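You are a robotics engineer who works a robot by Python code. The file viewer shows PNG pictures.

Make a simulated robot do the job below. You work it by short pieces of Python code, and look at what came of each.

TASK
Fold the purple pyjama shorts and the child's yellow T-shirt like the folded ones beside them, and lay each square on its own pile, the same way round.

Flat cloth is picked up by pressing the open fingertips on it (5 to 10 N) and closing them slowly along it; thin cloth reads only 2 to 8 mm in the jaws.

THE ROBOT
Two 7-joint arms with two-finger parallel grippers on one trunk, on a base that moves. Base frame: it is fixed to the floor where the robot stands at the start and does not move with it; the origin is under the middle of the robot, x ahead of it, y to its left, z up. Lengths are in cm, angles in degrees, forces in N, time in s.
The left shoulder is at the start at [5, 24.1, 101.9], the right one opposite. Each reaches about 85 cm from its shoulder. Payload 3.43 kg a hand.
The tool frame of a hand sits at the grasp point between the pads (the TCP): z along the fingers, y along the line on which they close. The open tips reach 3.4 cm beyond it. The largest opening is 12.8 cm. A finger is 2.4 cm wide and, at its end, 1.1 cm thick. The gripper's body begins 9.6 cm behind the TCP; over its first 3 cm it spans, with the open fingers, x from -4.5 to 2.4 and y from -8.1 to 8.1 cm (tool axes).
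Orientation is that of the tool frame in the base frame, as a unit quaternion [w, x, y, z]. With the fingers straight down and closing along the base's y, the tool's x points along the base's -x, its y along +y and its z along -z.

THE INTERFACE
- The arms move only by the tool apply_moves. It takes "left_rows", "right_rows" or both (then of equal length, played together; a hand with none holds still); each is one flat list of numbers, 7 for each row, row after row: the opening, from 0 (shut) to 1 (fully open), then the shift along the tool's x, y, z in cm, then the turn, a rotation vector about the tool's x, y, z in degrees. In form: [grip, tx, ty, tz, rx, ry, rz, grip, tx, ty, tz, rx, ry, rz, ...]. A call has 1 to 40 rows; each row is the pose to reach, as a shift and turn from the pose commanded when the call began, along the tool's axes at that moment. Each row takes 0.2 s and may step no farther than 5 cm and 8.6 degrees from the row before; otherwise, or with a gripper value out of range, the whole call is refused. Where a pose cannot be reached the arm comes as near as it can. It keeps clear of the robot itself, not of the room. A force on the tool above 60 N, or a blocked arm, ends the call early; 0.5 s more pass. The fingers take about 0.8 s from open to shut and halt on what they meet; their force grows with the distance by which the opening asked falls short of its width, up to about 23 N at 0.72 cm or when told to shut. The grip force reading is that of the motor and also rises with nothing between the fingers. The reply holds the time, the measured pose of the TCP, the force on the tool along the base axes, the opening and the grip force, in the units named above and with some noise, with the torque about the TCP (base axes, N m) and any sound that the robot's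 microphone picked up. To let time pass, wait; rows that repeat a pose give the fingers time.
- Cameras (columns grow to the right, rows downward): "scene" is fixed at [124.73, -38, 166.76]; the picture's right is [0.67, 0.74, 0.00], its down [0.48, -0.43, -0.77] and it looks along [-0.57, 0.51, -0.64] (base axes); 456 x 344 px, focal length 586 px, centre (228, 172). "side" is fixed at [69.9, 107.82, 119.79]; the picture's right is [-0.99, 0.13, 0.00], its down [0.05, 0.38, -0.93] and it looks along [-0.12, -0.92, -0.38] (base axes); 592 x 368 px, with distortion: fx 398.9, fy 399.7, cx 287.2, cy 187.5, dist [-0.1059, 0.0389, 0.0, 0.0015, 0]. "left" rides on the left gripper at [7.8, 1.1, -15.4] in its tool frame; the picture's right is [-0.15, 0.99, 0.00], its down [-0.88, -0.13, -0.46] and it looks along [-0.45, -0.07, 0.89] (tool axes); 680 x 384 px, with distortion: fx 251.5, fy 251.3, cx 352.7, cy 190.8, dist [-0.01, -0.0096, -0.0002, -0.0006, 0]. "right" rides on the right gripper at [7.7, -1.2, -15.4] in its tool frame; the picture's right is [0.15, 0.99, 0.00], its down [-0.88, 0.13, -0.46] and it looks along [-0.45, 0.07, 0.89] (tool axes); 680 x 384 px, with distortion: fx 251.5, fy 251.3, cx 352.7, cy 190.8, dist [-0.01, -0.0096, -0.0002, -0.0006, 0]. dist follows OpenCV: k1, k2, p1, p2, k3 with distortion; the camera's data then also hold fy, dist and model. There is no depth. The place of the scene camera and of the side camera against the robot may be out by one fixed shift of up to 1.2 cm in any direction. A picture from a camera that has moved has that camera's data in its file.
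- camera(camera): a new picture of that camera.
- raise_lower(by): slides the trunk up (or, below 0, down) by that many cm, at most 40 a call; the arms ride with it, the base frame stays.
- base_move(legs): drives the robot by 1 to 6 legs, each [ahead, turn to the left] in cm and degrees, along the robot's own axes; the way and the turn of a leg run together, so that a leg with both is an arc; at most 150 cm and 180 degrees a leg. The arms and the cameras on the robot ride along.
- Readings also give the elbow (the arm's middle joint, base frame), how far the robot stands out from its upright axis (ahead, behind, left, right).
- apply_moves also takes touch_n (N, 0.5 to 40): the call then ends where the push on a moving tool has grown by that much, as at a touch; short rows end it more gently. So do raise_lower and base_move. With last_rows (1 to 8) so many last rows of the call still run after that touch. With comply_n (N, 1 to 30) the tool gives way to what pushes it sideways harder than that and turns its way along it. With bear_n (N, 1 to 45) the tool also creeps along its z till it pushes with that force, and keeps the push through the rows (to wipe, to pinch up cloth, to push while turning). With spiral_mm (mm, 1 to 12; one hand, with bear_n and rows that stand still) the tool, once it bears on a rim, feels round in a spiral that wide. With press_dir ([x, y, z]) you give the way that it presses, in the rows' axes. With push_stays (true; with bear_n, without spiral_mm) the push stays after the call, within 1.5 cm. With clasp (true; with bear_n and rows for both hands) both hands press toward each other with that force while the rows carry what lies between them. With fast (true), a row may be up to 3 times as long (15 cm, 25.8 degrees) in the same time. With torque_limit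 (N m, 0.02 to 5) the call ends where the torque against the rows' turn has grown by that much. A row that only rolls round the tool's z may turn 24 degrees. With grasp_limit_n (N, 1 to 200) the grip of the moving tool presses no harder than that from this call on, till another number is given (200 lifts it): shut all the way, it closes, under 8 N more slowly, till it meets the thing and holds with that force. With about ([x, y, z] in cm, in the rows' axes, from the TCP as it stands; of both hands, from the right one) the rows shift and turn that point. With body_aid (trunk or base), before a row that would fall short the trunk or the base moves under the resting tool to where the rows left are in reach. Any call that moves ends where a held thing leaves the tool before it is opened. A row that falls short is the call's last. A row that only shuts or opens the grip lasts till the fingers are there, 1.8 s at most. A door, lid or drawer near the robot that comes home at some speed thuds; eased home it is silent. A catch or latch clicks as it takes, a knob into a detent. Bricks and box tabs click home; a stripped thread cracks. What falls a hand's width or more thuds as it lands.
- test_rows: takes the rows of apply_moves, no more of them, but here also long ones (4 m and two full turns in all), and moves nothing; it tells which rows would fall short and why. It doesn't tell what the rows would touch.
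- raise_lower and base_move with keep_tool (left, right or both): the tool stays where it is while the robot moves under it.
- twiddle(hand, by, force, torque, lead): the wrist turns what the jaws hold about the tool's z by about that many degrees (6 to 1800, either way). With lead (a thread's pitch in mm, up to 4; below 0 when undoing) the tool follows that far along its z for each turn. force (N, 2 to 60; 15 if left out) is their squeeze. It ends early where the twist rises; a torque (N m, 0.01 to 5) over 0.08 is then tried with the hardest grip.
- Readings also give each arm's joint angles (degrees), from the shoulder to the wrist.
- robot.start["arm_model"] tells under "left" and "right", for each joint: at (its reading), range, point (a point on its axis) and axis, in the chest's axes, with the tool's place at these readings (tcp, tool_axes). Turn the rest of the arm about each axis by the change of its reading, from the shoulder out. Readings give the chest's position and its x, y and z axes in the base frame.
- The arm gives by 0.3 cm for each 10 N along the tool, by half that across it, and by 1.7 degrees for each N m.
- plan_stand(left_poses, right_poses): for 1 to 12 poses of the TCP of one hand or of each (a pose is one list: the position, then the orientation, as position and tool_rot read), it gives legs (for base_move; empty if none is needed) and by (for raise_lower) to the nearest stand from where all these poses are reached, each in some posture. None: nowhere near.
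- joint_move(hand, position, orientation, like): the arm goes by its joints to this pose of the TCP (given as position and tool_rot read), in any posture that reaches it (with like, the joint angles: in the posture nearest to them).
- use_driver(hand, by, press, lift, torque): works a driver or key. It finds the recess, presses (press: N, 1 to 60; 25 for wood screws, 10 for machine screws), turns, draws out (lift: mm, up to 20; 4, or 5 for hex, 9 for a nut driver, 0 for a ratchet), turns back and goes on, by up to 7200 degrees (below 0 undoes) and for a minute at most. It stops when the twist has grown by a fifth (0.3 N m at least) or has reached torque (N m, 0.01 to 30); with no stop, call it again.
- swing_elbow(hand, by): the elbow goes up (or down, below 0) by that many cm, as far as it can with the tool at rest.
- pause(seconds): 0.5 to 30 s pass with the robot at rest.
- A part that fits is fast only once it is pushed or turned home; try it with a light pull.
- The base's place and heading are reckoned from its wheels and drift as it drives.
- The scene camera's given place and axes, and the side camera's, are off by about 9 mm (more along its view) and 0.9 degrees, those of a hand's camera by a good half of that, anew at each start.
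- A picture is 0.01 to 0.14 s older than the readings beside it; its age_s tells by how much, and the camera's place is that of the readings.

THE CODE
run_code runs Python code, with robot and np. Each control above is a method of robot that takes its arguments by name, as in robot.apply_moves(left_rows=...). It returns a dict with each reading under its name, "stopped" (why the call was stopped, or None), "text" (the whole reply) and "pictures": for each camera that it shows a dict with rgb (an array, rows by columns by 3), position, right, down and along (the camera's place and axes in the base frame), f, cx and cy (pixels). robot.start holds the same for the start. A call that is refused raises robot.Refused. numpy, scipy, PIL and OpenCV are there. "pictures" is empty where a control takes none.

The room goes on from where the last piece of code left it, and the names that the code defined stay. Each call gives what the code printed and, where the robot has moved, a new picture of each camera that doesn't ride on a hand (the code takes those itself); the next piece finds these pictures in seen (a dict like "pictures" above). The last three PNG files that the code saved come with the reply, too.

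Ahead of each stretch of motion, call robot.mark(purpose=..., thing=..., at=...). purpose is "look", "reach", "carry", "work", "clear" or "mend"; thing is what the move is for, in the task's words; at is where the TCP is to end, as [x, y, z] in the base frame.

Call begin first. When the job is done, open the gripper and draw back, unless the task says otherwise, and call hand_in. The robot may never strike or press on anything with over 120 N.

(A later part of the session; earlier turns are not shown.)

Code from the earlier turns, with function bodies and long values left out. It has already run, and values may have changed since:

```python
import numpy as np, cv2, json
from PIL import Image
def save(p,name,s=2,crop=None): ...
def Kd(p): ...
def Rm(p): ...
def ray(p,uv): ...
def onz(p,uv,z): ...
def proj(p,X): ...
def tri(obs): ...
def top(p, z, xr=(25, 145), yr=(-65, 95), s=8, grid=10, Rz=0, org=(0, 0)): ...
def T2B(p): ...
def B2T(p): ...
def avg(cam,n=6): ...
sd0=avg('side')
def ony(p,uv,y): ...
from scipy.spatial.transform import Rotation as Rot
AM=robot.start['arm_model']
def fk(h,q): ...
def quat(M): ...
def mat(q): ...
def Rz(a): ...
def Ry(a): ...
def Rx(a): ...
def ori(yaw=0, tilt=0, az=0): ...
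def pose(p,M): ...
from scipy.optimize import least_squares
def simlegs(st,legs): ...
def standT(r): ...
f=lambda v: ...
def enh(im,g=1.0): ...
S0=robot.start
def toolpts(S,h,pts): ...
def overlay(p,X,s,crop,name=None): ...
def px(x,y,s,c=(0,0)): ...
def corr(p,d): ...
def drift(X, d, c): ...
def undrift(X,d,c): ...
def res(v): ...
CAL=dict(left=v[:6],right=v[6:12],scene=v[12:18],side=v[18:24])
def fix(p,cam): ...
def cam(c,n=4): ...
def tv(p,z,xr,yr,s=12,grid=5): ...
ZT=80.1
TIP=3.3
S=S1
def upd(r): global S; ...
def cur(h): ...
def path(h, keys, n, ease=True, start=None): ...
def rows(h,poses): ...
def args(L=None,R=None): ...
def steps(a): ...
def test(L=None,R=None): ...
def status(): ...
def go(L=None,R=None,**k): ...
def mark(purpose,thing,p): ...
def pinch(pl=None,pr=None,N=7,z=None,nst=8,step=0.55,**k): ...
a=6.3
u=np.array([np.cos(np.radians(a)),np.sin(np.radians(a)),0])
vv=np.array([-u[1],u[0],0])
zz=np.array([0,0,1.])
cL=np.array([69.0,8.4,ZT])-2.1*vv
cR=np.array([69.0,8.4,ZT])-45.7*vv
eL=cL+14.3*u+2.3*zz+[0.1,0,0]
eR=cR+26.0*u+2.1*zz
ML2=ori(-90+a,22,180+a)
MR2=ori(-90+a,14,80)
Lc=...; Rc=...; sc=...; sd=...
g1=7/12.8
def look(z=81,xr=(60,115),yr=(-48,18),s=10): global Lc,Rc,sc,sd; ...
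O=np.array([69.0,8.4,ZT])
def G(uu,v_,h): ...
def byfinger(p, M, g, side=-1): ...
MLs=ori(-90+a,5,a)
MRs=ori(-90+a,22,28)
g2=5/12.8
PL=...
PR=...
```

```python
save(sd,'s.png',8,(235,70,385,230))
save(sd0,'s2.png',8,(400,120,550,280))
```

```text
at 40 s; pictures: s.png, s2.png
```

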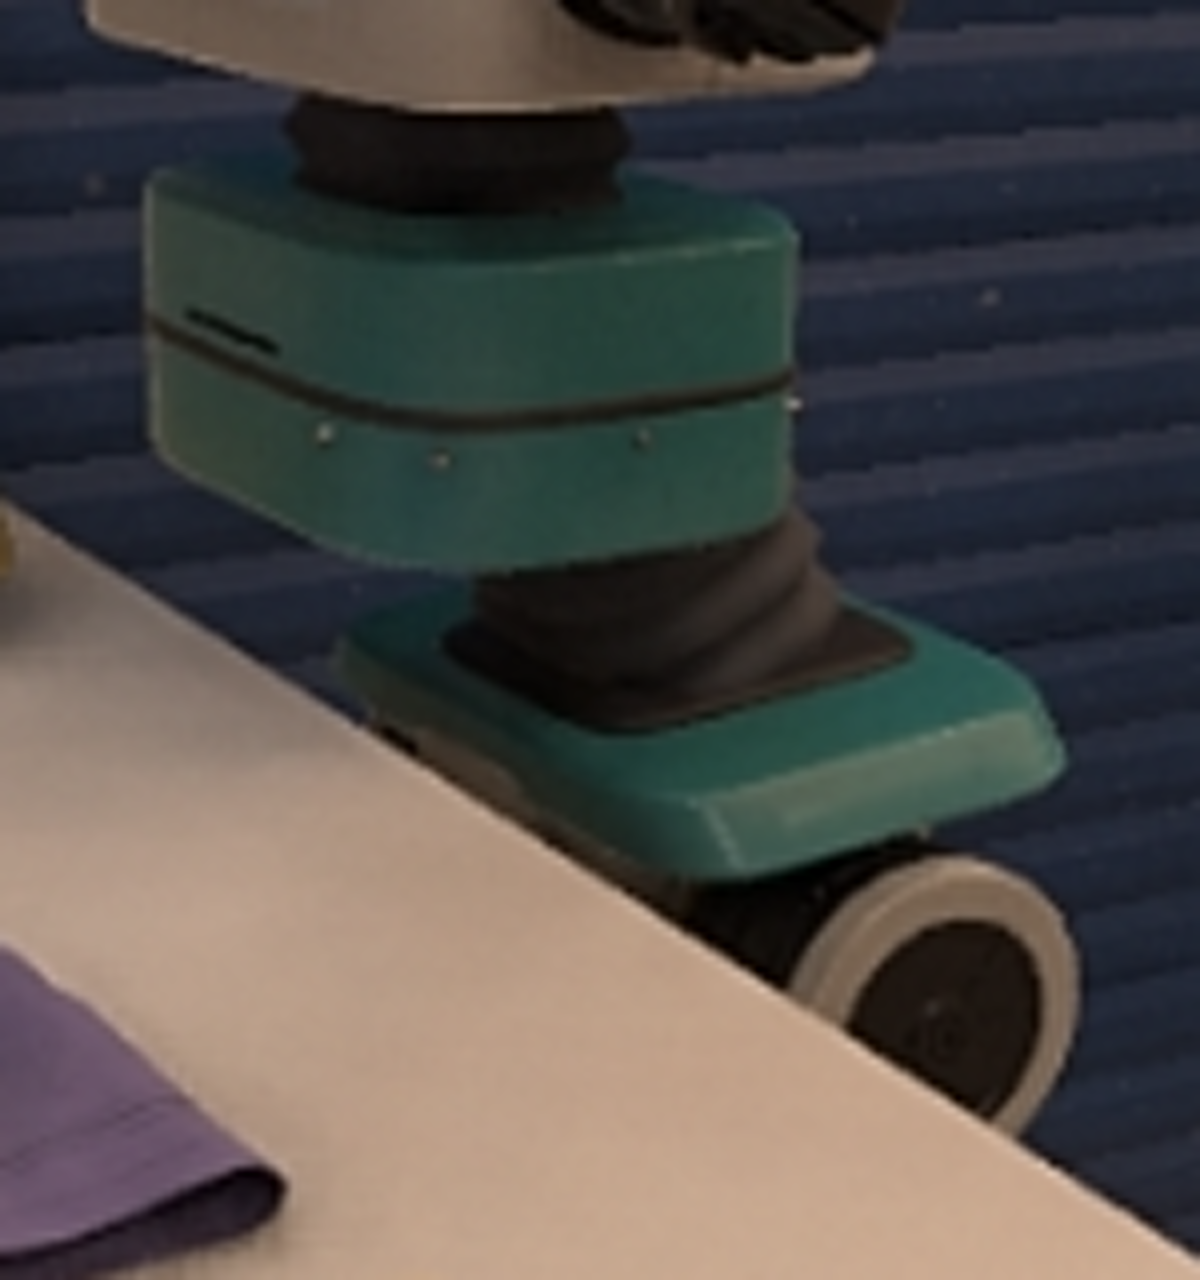

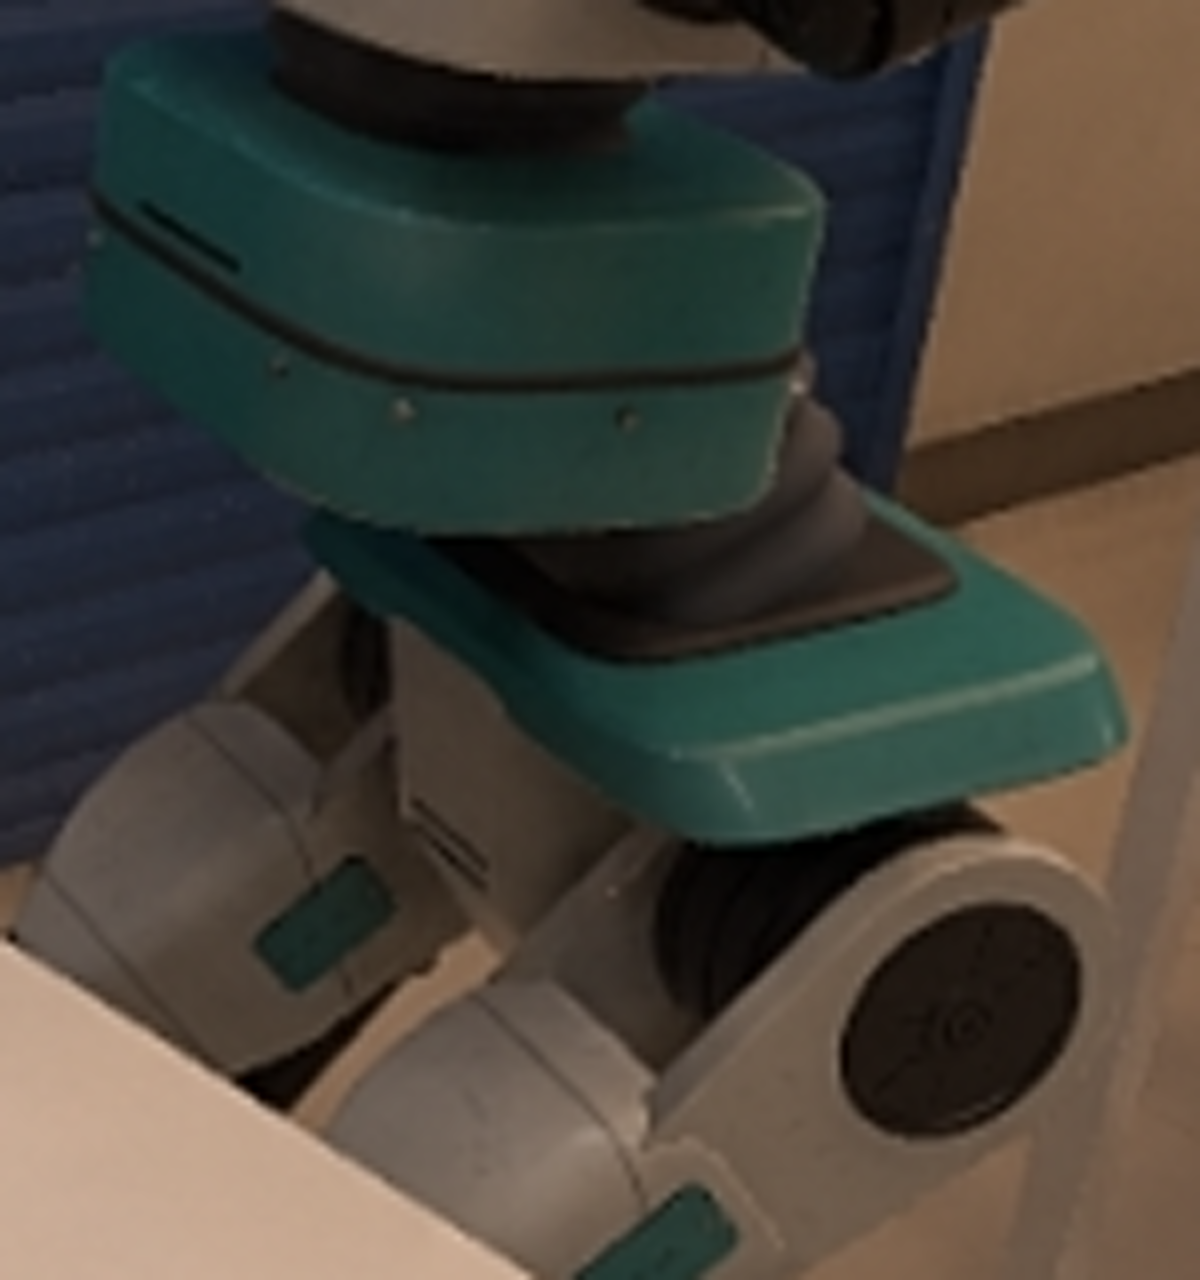

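```python
def inchest(p,St):
    A=np.array(St['chest axes']);c=np.array(St['chest position']);q=dict(p)
    q['position']=A@(np.array(p['position'])-c)
    for k in('right','down','along'):q[k]=A@np.array(p[k])
    return q
A_=inchest(sd,S);B_=inchest(corr(sd0,CAL['side']),S0)
for n,p1,p2 in [('plate corner',(735,870),(750,815)),('plate top',(697,797),(725,760)),('hip',(940,1040),(965,1025)),('screw',(438,460),(402,410)),('screw2',(325,433),(280,365)),('tealbot',(438,565),(402,525))]:
    print(n,tri([(A_,px(*p1,8,(235,70))),(B_,px(*p2,8,(400,120)))]))
```

```text
plate corner (array([  3.  ,  21.79, -32.7 ]), [1.76, 1.76])
plate top (array([  7.5 ,  25.85, -28.11]), [1.54, 1.54])
hip (array([ -1.6 ,  28.36, -37.62]), [1.9, 1.9])
screw (array([ 10.2 ,  10.49, -20.7 ]), [0.03, 0.03])
screw2 (array([ 12.91,   6.66, -20.2 ]), [0.02, 0.02])
tealbot (array([ 12.73,  15.44, -22.98]), [0.2, 0.2])
at 40 s; pictures: none, as the robot has not moved
```

```python
for dz in(2,3,4,5,6):
    A2=dict(A_);A2['position']=A_['position']+[0,0,dz]
    print(dz,[tri([(A2,px(*p1,8,(235,70))),(B_,px(*p2,8,(400,120)))]) for p1,p2 in [((735,870),(750,815)),((697,797),(725,760)),((940,1040),(965,1025))]])
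```

```text
2 [(array([  9.79,  31.  , -26.95]), [1.02, 1.02]), (array([ 14.11,  35.06, -22.63]), [0.82, 0.82]), (array([  5.27,  36.4 , -31.63]), [1.15, 1.15])]
3 [(array([ 13.19,  35.61, -24.07]), [0.65, 0.65]), (array([ 17.42,  39.67, -19.9 ]), [0.47, 0.47]), (array([  8.71,  40.42, -28.64]), [0.78, 0.78])]
4 [(array([ 16.58,  40.21, -21.19]), [0.29, 0.29]), (array([ 20.73,  44.27, -17.16]), [0.11, 0.11]), (array([ 12.15,  44.45, -25.64]), [0.4, 0.4])]
5 [(array([ 19.97,  44.82, -18.31]), [0.08, 0.08]), (array([ 24.04,  48.87, -14.42]), [0.25, 0.25]), (array([ 15.59,  48.47, -22.65]), [0.03, 0.03])]
6 [(array([ 23.37,  49.43, -15.44]), [0.45, 0.45]), (array([ 27.35,  53.48, -11.68]), [0.6, 0.6]), (array([ 19.02,  52.49, -19.66]), [0.35, 0.35])]
at 40 s; pictures: none, as the robot has not moved
```

```python
for C,pl,pr,c,z0 in[(A_,(690,875),(335,665),(235,70),111.9),(B_,(700,835),(305,545),(400,120),101.9)]:
    f=lambda w:np.r_[proj(C,[w[0],w[1],w[2]])[0]-px(*pl,8,c),proj(C,[w[0],-w[1],w[2]])[0]-px(*pr,8,c)]
    s_=least_squares(f,[0,20,-35]);print(s_.x+[0,0,z0],s_.fun)
print(ony(A_,px(940,1040,8,(235,70)),23)+[0,0,111.9],ony(B_,px(965,1025,8,(400,120)),23)+[0,0,101.9])
```

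```text
[ 1.8  15.09 75.1 ] [ 0.06 -0.11 -0.08  0.13]
[-1.86 14.77 65.47] [-0.61  0.77  0.75 -0.95]
[-4.4 23.  69.9] [-8. 23. 62.]
at 40 s; pictures: none, as the robot has not moved
```

```python
def tochest(p,M,stand,cz):
    Rb=Rz(stand[2]);t=np.array(p,float)-TIP*M[:,2]
    return Rb.T@(t-[stand[0]-0.35*np.cos(np.radians(stand[2])),stand[1]-0.35*np.sin(np.radians(stand[2])),cz]),Rb.T@M
def ik(h,p,M,stand,cz,q0,w=0.01):
    t,Mc=tochest(p,M,stand,cz);rg=np.array(AM[h]['range']);q0=np.clip(q0,rg[:,0]+3.1,rg[:,1]-3.1)
    def f(q):
        a_,b_,_=fk(h,q)
        return np.r_[a_-t,np.degrees(Rot.from_matrix(Mc.T@b_).as_rotvec())*0.5,w*(q-q0)]
    s_=least_squares(f,q0,bounds=(rg[:,0]+3,rg[:,1]-3));e=np.linalg.norm(s_.fun[:6])
    el=Rz(stand[2])@fk(h,s_.x)[2][3]+[stand[0],stand[1],cz]
    return s_.x.round(0),round(e,2),el.round(0)
st=standT(S);print('check',ik('left',*cur('left'),st,111.9,S['left_joint angles']))
qL=G(4,-27.6,0);qR=G(23.8,-27.6,0);print(qL,qR)
seqL=[(qL+[0,0,8],ori(a),st),(qL,ori(a),[38.2,-34.45,20]),(qL+[0,0,32],ori(a,15,a),[38.2,-34.45,20]),([95,-52,114],ori(-80,45,0),[38.2,-34.45,-17]),([114,-56.5,109],ori(-88,62,0),[38.2,-34.45,-17]),([92,-56.5,85],ori(-88,50,0),[38.2,-34.45,-17])]
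seqR=[(qR+[0,0,8],ori(a-180,4,a),[38.2,-34.45,20]),(qR,ori(a-180,4,a),[38.2,-34.45,20]),(qR+[0,0,32],ori(a-180,25,a),[38.2,-34.45,20]),([98,-71,114],ori(-260,45,0),[38.2,-34.45,-17]),([114,-76.3,109],ori(-268,62,0),[38.2,-34.45,-17]),([92,-76.3,85],ori(-268,50,0),[38.2,-34.45,-17])]
for q0 in([130,10,120,90,40,70,60],[130,10,-120,90,-40,70,60],[130,10,120,90,-140,-70,-60],S['left_joint angles']):
    print('--');q=q0
    for p,M,s_ in seqL:
        q,e,el=ik('left',p,M,s_,111.9,q);print(q,e,el)
print('right');q=S['right_joint angles']
for p,M,s_ in seqR:
    q,e,el=ik('right',p,M,s_,111.9,q);print(q,e,el)
```

```text
check (array([-63., 144.,  29.,  66., 131., -58., -77.]), np.float64(0.21), array([ 66.,   8., 122.]))
[ 76.   -18.59  80.1 ] [ 95.68 -16.42  80.1 ]
--
[135. -20. 144. 109.  59.  68. 127.] 14.59 [ 65. -19. 132.]
[ 86. -20. 144.  10.  45.  97. 169.] 18.06 [ 65.  -9. 108.]
[134. -20. 144.  25.  53. 112. 169.] 17.78 [ 59. -11. 131.]
[123. -20. 144.   5.  36.  92. 131.] 14.62 [ 72. -29. 127.]
[105. -20. 144.   5.  16.  50. 128.] 9.72 [ 75. -30. 118.]
[ 87. -20. 144.   5.  31.  59. 123.] 24.09 [ 75. -31. 109.]
--
[ 120.   38. -118.  118.  -73.   72. -103.] 0.05 [ 65.   8. 124.]
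[ 105.   12. -116.   99.  -78.   66. -113.] 0.01 [ 61.   5. 119.]
[ 135.   19.  -94.   94.  -60.   90. -118.] 0.01 [ 52.   5. 133.]
[ 133.   -1. -109.   76.  -90.   83. -169.] 1.39 [ 71. -22. 133.]
[ 122.  -17. -144.   52.  -98.   51. -169.] 4.02 [ 72. -30. 126.]
[ 109.  -20. -130.   78. -110.   71. -144.] 0.02 [ 73. -32. 120.]
--
[ 135.  -20.  144.  109. -121.  -68.  -53.] 14.59 [ 65. -19. 132.]
[  84.  -20.  144.    5. -137.  -99.    3.] 16.63 [ 65.  -9. 107.]
[ 125.  -20.  144.    5. -126. -112.    8.] 16.76 [ 61. -10. 128.]
[ 123.  -20.  144.    5. -144.  -92.  -49.] 14.62 [ 72. -29. 127.]
[ 105.  -20.  142.    5. -161.  -50.  -53.] 9.79 [ 75. -30. 118.]
[  87.  -20.  144.    5. -149.  -59.  -57.] 24.09 [ 75. -31. 109.]
--
[-56. 144.  57. 118. 110. -68.  75.] 0.08 [ 65.   7. 125.]
[-63. 144.  56. 121. 100. -52.  63.] 11.25 [ 51.  14. 123.]
[-48. 144.  90. 110. 117. -85.  63.] 7.19 [ 47.  12. 129.]
[-60. 144.  90. 111.  72. -79.   7.] 14.76 [ 77.  -4. 125.]
[-63. 144.  72.  99.  47. -54.   0.] 19.64 [ 78.  -4. 123.]
[-63. 144.  58. 124.  48. -56.  26.] 21.6 [ 78.  -4. 123.]
right
[ 110.   -8. -138.   44.  -40.   72.   50.] 0.03 [ 76. -40. 121.]
[ 102.   -9. -141.   43.  -43.   65.   51.] 0.0 [ 77. -39. 117.]
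[ 139.   -7. -135.   54.  -44.   77.   56.] 0.01 [ 69. -43. 134.]
[ 145.   24. -144.   78.  -48.   40.   95.] 0.04 [ 50. -75. 135.]
[ 114.   16. -134.   43.  -45.   23.   85.] 0.04 [ 61. -74. 123.]
[  92.   58. -111.  103. -136.   33.  145.] 0.11 [ 46. -88. 112.]
at 40 s; pictures: none, as the robot has not moved
```

```python
st=standT(S);turn=20-st[2]
def preturn(p,M,turn,st):
    c=np.array([st[0],st[1],0]);return Rz(-turn)@(np.array(p)-c)+c,Rz(-turn)@M
g5=5.5/12.8
MqL=ori(a);MqR=ori(a-180,4,a)
pR,MRp=preturn(qR+[0,0,9],MqR,turn,st)
mark('reach','purple pyjama shorts',qR+[0,0,9])
PL=path('left',[(0.4,[93,5,90],None,None),(1,[84,2,96],ori(-40),g5)],17,ease=False)
PR=path('right',[(0.3,[105,-32,88],ori(-115,20,20),g5),(1,pR,MRp,g5)],17,ease=False)
if 'every row' in test(PL,PR):
    go(PL,PR)
    pt=qL+[0,0,14]
    like,e,el=ik('left',pt,MqL,st,111.9,[120,38,-118,118,107,-72,77]);print(like,e,el)
    ps=pose(pt-TIP*MqL[:,2],MqL)
    try:
        r=upd(robot.joint_move(hand='left',position=ps[:3],orientation=ps[3:],like=[float(x) for x in like]));status()
    except robot.Refused as ex: print('refused',ex)
```

```text
left_rows max step 1.24 4.3
right_rows max step 1.33 6.6
every row is in reach
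["left joints allow a turn about the tool's z of: [160.0, -200.0]", "right joints allow a turn about the tool's z of: [120.0, -230.0]"]
left tip [83.93  1.94 95.96] z [ 0.  0. -1.] y [0.64 0.77 0.  ] open 5.55 gf 0.1 F [-0.5, 0.1, -0.1] q [-34.5, 134.6, 28.7, 94.1, 125.3, -75.4, -17.1] elb [ 56.27  11.5  129.4 ]
right tip [ 98.45 -35.75  89.19] z [ 0.06 -0.02 -1.  ] y [-0.22 -0.98  0.  ] open 5.36 gf 0.0 F [-1.3, 1.2, -1.2] q [107.1, -4.8, -124.0, 43.2, -55.2, 78.3, 53.8] elb [ 73.12 -53.58 119.8 ]
stand [ 38.23 -34.45   1.3 ] chest z 111.85 clock 44.4 stopped None
[ 125.   38. -114.  116.  115.  -79.   74.] 0.0 [ 63.   8. 126.]
left tip [ 76.04 -18.6   94.14] z [ 0.  0. -1.] y [-0.11  0.99  0.  ] open 5.55 gf 0.0 F [0.3, 0.9, -1.5] q [122.8, 39.5, -110.1, 116.0, 113.2, -81.3, 75.0] elb [ 63.61   8.56 124.8 ]
right tip [ 98.44 -35.73  89.17] z [ 0.06 -0.02 -1.  ] y [-0.21 -0.98  0.  ] open 5.36 gf 0.1 F [0.2, 1.1, -1.1] q [107.2, -4.9, -124.1, 43.3, -55.1, 78.3, 53.7] elb [ 73.15 -53.49 119.8 ]
stand [ 38.23 -34.45   1.3 ] chest z 111.81 clock 50.0 stopped None
at 50 s; pictures: scene, side
```

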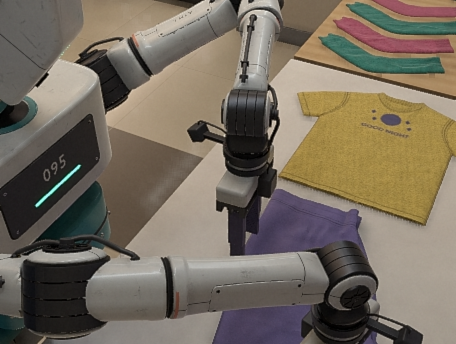

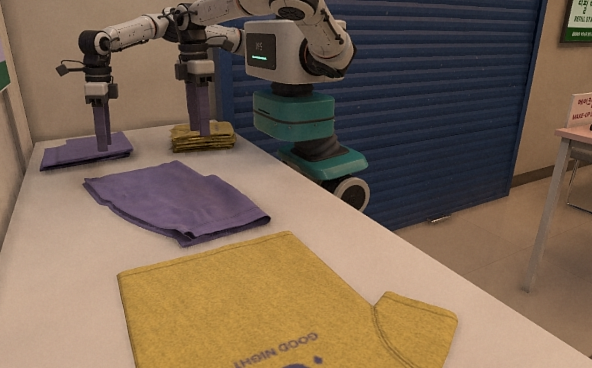

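```python
PL=path('left',[(1,qL+[0,0,5],MqL,g5)],5)
go(PL,None)
upd(robot.base_move(legs=[[0,turn]],keep_tool='left'));status()
look(81,(62,112),(-42,14),12)
```

```text
["left joints allow a turn about the tool's z of: [250.0, -100.0]"]
left tip [ 76.03 -18.6   85.01] z [-0.  0. -1.] y [-0.11  0.99  0.  ] open 5.55 gf 0.1 F [-0.3, -1.3, -0.6] q [113.5, 38.3, -117.0, 118.7, 101.1, -71.2, 79.5] elb [ 65.87   8.07 121.2 ]
right tip [ 98.44 -35.73  89.16] z [ 0.06 -0.02 -1.  ] y [-0.21 -0.98  0.  ] open 5.36 gf 0.1 F [-0.4, 1.0, -1.9] q [107.1, -4.9, -124.2, 43.4, -55.1, 78.1, 53.8] elb [ 73.12 -53.58 119.91]
stand [ 38.23 -34.45   1.3 ] chest z 111.9 clock 51.4 stopped None
left tip [ 76.06 -18.61  85.11] z [-0.  0. -1.] y [-0.11  0.99  0.  ] open 5.55 gf 0.2 F [1.6, -0.1, 1.8] q [112.0, 33.5, -115.1, 115.0, 102.0, -71.5, 77.3] elb [ 64.89   7.68 121.2 ]
right tip [ 98.35 -31.98  89.15] z [ 0.06 -0.01 -1.  ] y [-0.15 -0.99  0.  ] open 5.36 gf 0.1 F [-0.8, 0.5, -2.8] q [107.1, -4.7, -124.0, 43.7, -55.4, 78.1, 54.0] elb [ 74.34 -51.36 119.9 ]
stand [ 37.99 -34.61   4.5 ] chest z 111.9 clock 54.6 stopped stopped in leg 1: the robot was blocked (the scanner: something stands in the base's way); the commanded pose is now the measured one
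at 55 s; pictures: scene, side, h.png, f.png, t1.png
```

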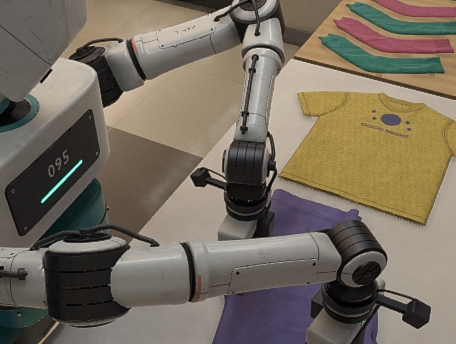

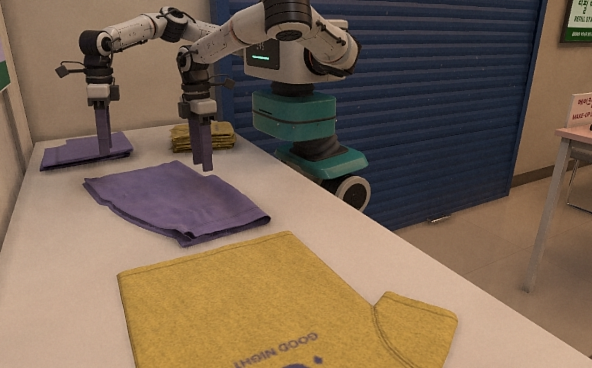

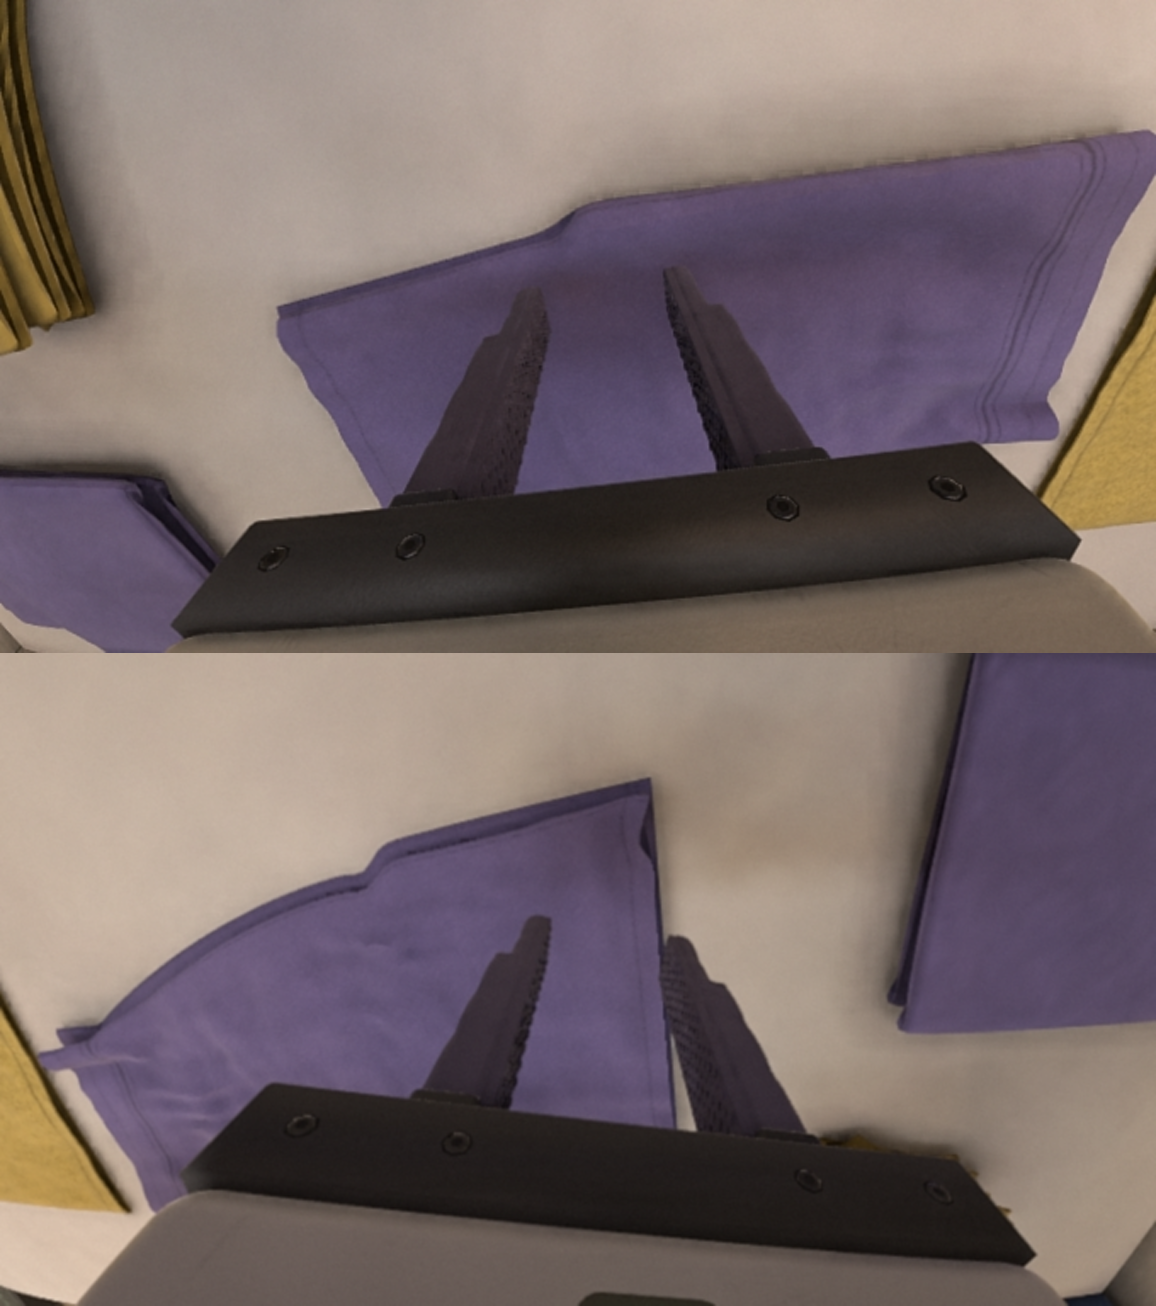

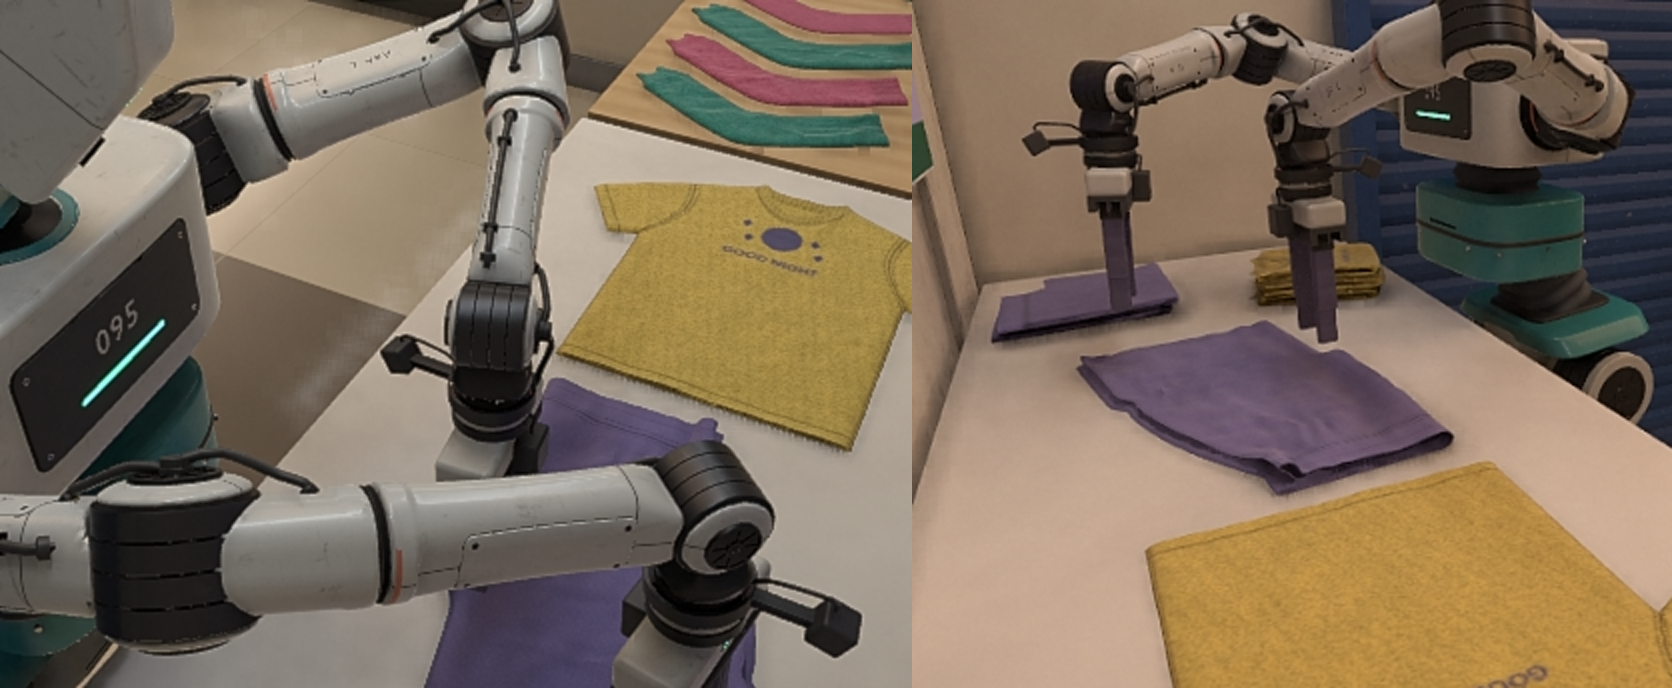

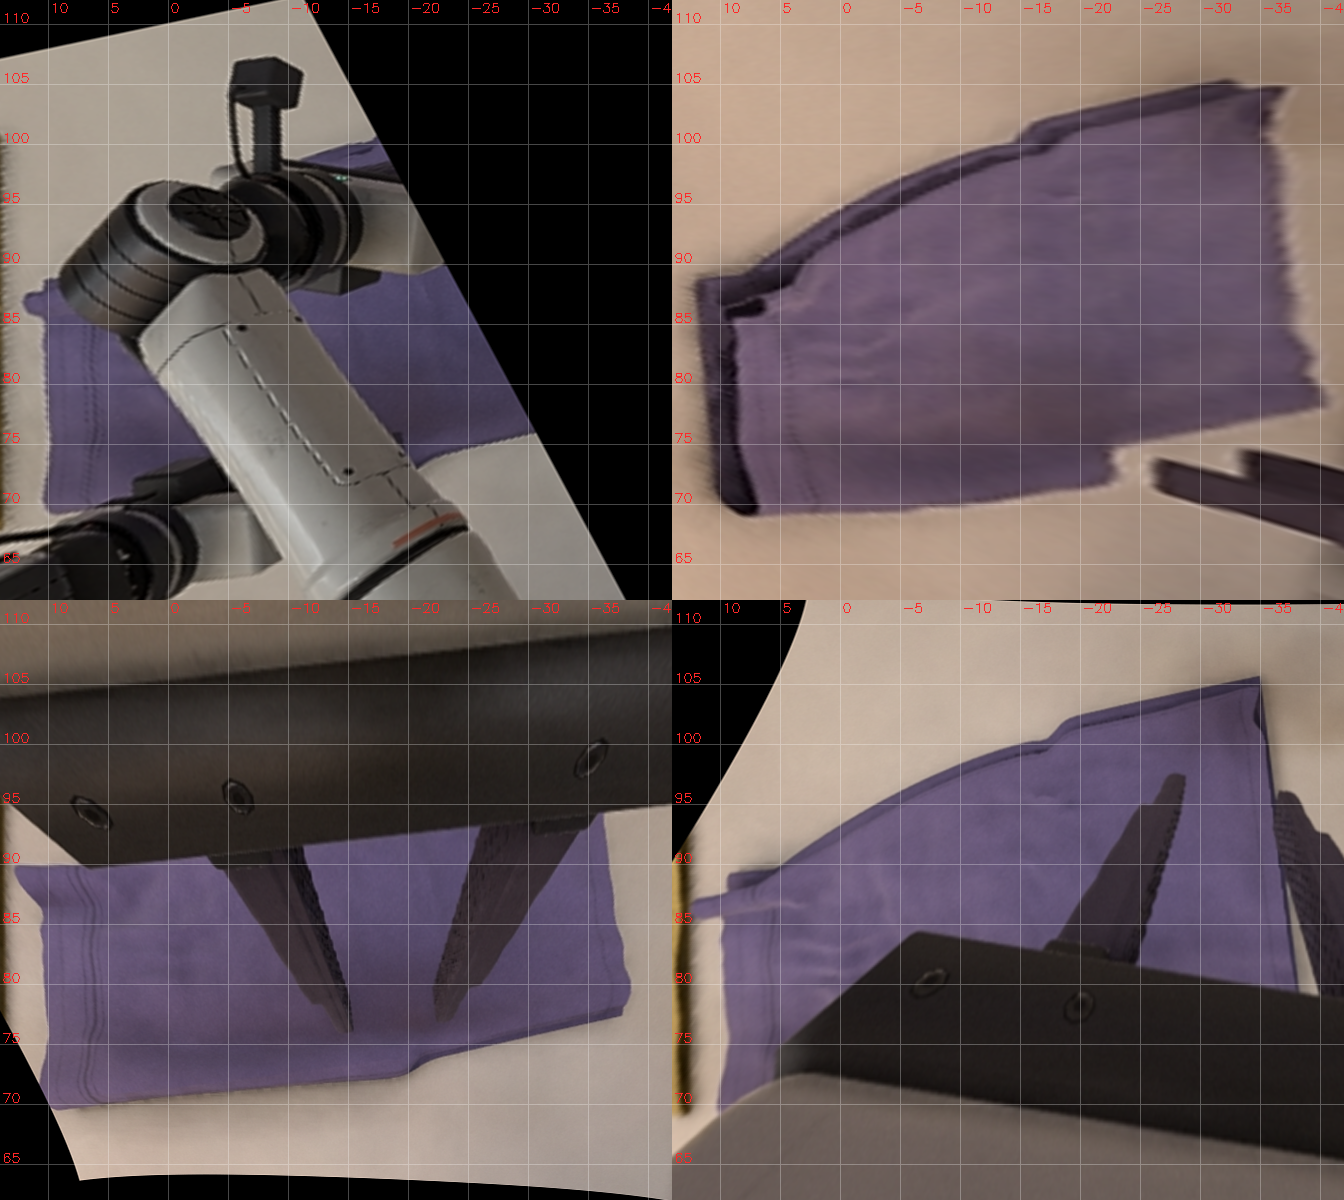

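```python
qL=G(4.3,-27.05,0);qR=G(23.0,-27.05,0)
MqL=ori(a,9,a);MqR=ori(a-180,17,a)
PL=path('left',[(0.5,qL+[0,0,4.5],MqL,g5),(1,qL+[0,0,3],MqL,g5)],10)
PR=path('right',[(0.7,qR+[0,-1,5.5],MqR,g5),(1,qR+[0,0,3],MqR,g5)],10)
t=test(PL+[(qL,MqL,g5)],PR+[(qR,MqR,g5)])
if 'every row' in t:
    mark('reach','purple pyjama shorts',qR)
    go(PL,PR);look(81,(62,112),(-42,14),12)
```

```text
left_rows max step 3.0 2.2
right_rows max step 3.06 3.5
right hand would fall short: row 7, 8, 9, 10, 11 (row 7: the arm would meet the robot's body; short by 0.6 cm and 1.0 degrees; no clear posture reaches the last pose from here; it does with the base 30.0 cm ahead and 0.0 to the left; it does with the tool turned by [13.0, 6.0, 4.0] degrees about the base axes; with body_aid the robot looks for a place from which the rows are in reach)
at 55 s; pictures: scene, side
```

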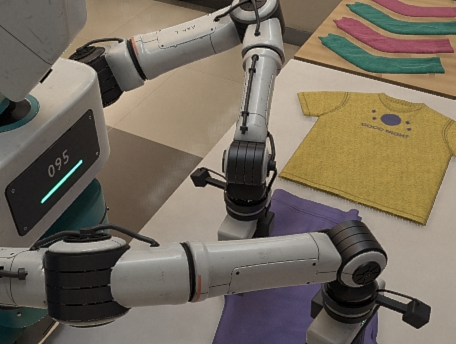

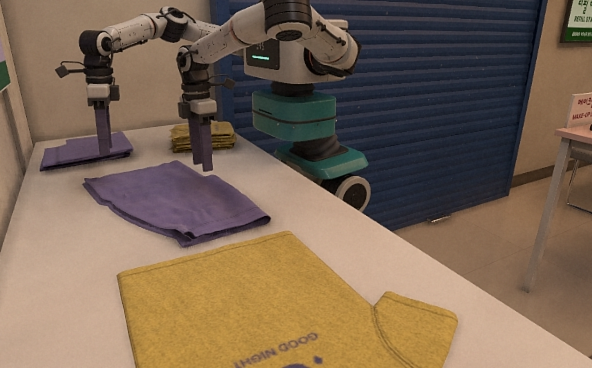

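```python
def qt(L=None,R=None):
    return robot.test_rows(**args(L,R))['text']
for tl,tr,ur in[(17,17,23),(25,17,23),(25,24,23),(17,17,24.5),(20,22,24.5),(30,30,23)]:
    qR=G(ur,-27.05,0);MqL=ori(a,tl,a);MqR=ori(a-180,tr,a)
    PL=path('left',[(0.5,qL+[0,0,4.5],MqL,g5),(1,qL+[0,0,3],MqL,g5)],10)
    PR=path('right',[(0.7,qR+[0,-1,5.5],MqR,g5),(1,qR+[0,0,3],MqR,g5)],10)
    print(tl,tr,ur,qt(PL+[(qL,MqL,g5)],PR+[(qR,MqR,g5)])[:230])
```

```text
17 17 23 right hand would fall short: row 7, 8, 9, 10, 11 (row 7: the arm would meet the robot's body; short by 0.6 cm and 1.0 degrees; no clear posture reaches the last pose from here; it does with the base 30.0 cm ahead and 0.0 to the le
25 17 23 right hand would fall short: row 7, 8, 9, 10, 11 (row 7: the arm would meet the robot's body; short by 0.6 cm and 1.0 degrees; no clear posture reaches the last pose from here; it does with the base 30.0 cm ahead and 0.0 to the le
25 24 23 every row is in reach
17 17 24.5 right hand would fall short: row 4, 5, 6, 7, 8, 9, 10, 11 (row 4: the arm would meet the robot's body; short by 0.8 cm and 1.0 degrees; no clear posture reaches the last pose from here; it does with the base 30.0 cm ahead and 0.0 
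20 22 24.5 right hand would fall short: row 8, 9, 10, 11 (row 8: the arm would meet the robot's body; short by 0.5 cm and 0.0 degrees; no clear posture reaches the last pose from here; it does with the base 30.0 cm ahead and 0.0 to the left;
30 30 23 every row is in reach
at 55 s; pictures: scene, side
```

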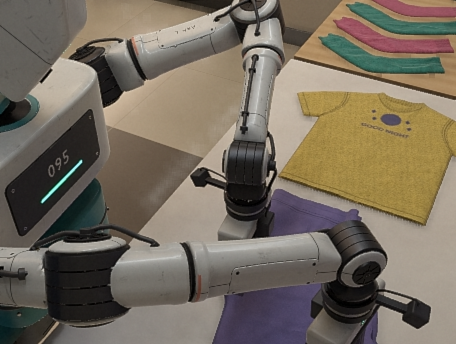

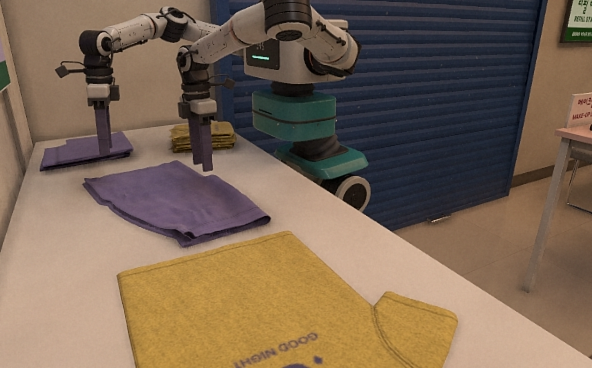

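```python
qL=G(4.8,-27.05,0);qR=G(23.0,-27.05,0)
MqL=ori(a,17,a);MqR=ori(a-180,24,a)
PL=path('left',[(0.5,qL+[-1.3,0,4.8],MqL,g5),(1,qL-3.5*MqL[:,2]+[0,0,0.5],MqL,g5)],10)
PR=path('right',[(0.7,qR+[-1.5,-1.5,6],MqR,g5),(1,qR-3.5*MqR[:,2]+[0,0,0.5],MqR,g5)],10)
t=test(PL+[(qL,MqL,g5)],PR+[(qR,MqR,g5)])
if 'every row' in t:
    mark('reach','purple pyjama shorts',qR)
    go(PL,PR);look(81,(62,112),(-42,14),12)
```

```text
left_rows max step 3.98 4.2
right_rows max step 3.96 4.4
every row is in reach
["left joints allow a turn about the tool's z of: [160.0, -70.0]", "right joints allow a turn about the tool's z of: [100.0, -240.0]", 'stops so far: 1']
left tip [ 75.76 -18.07  83.94] z [ 0.29  0.03 -0.96] y [-0.11  0.99 -0.01] open 5.55 gf 0.1 F [-0.1, 0.1, 0.8] q [113.9, 35.2, -119.8, 132.0, 76.6, -67.3, 99.5] elb [ 63.98   8.42 121.8 ]
right tip [ 93.48 -16.12  83.77] z [ 0.4   0.04 -0.91] y [ 0.11 -0.99  0.  ] open 5.36 gf 0.0 F [-1.1, 0.5, -0.5] q [87.5, -14.7, -94.2, 56.7, -113.1, 78.2, 73.4] elb [ 73.54 -45.88 110.6 ]
stand [ 37.99 -34.61   4.5 ] chest z 112.04 clock 58.1 stopped None
at 58 s; pictures: scene, side, h.png, f.png, t1.png
```

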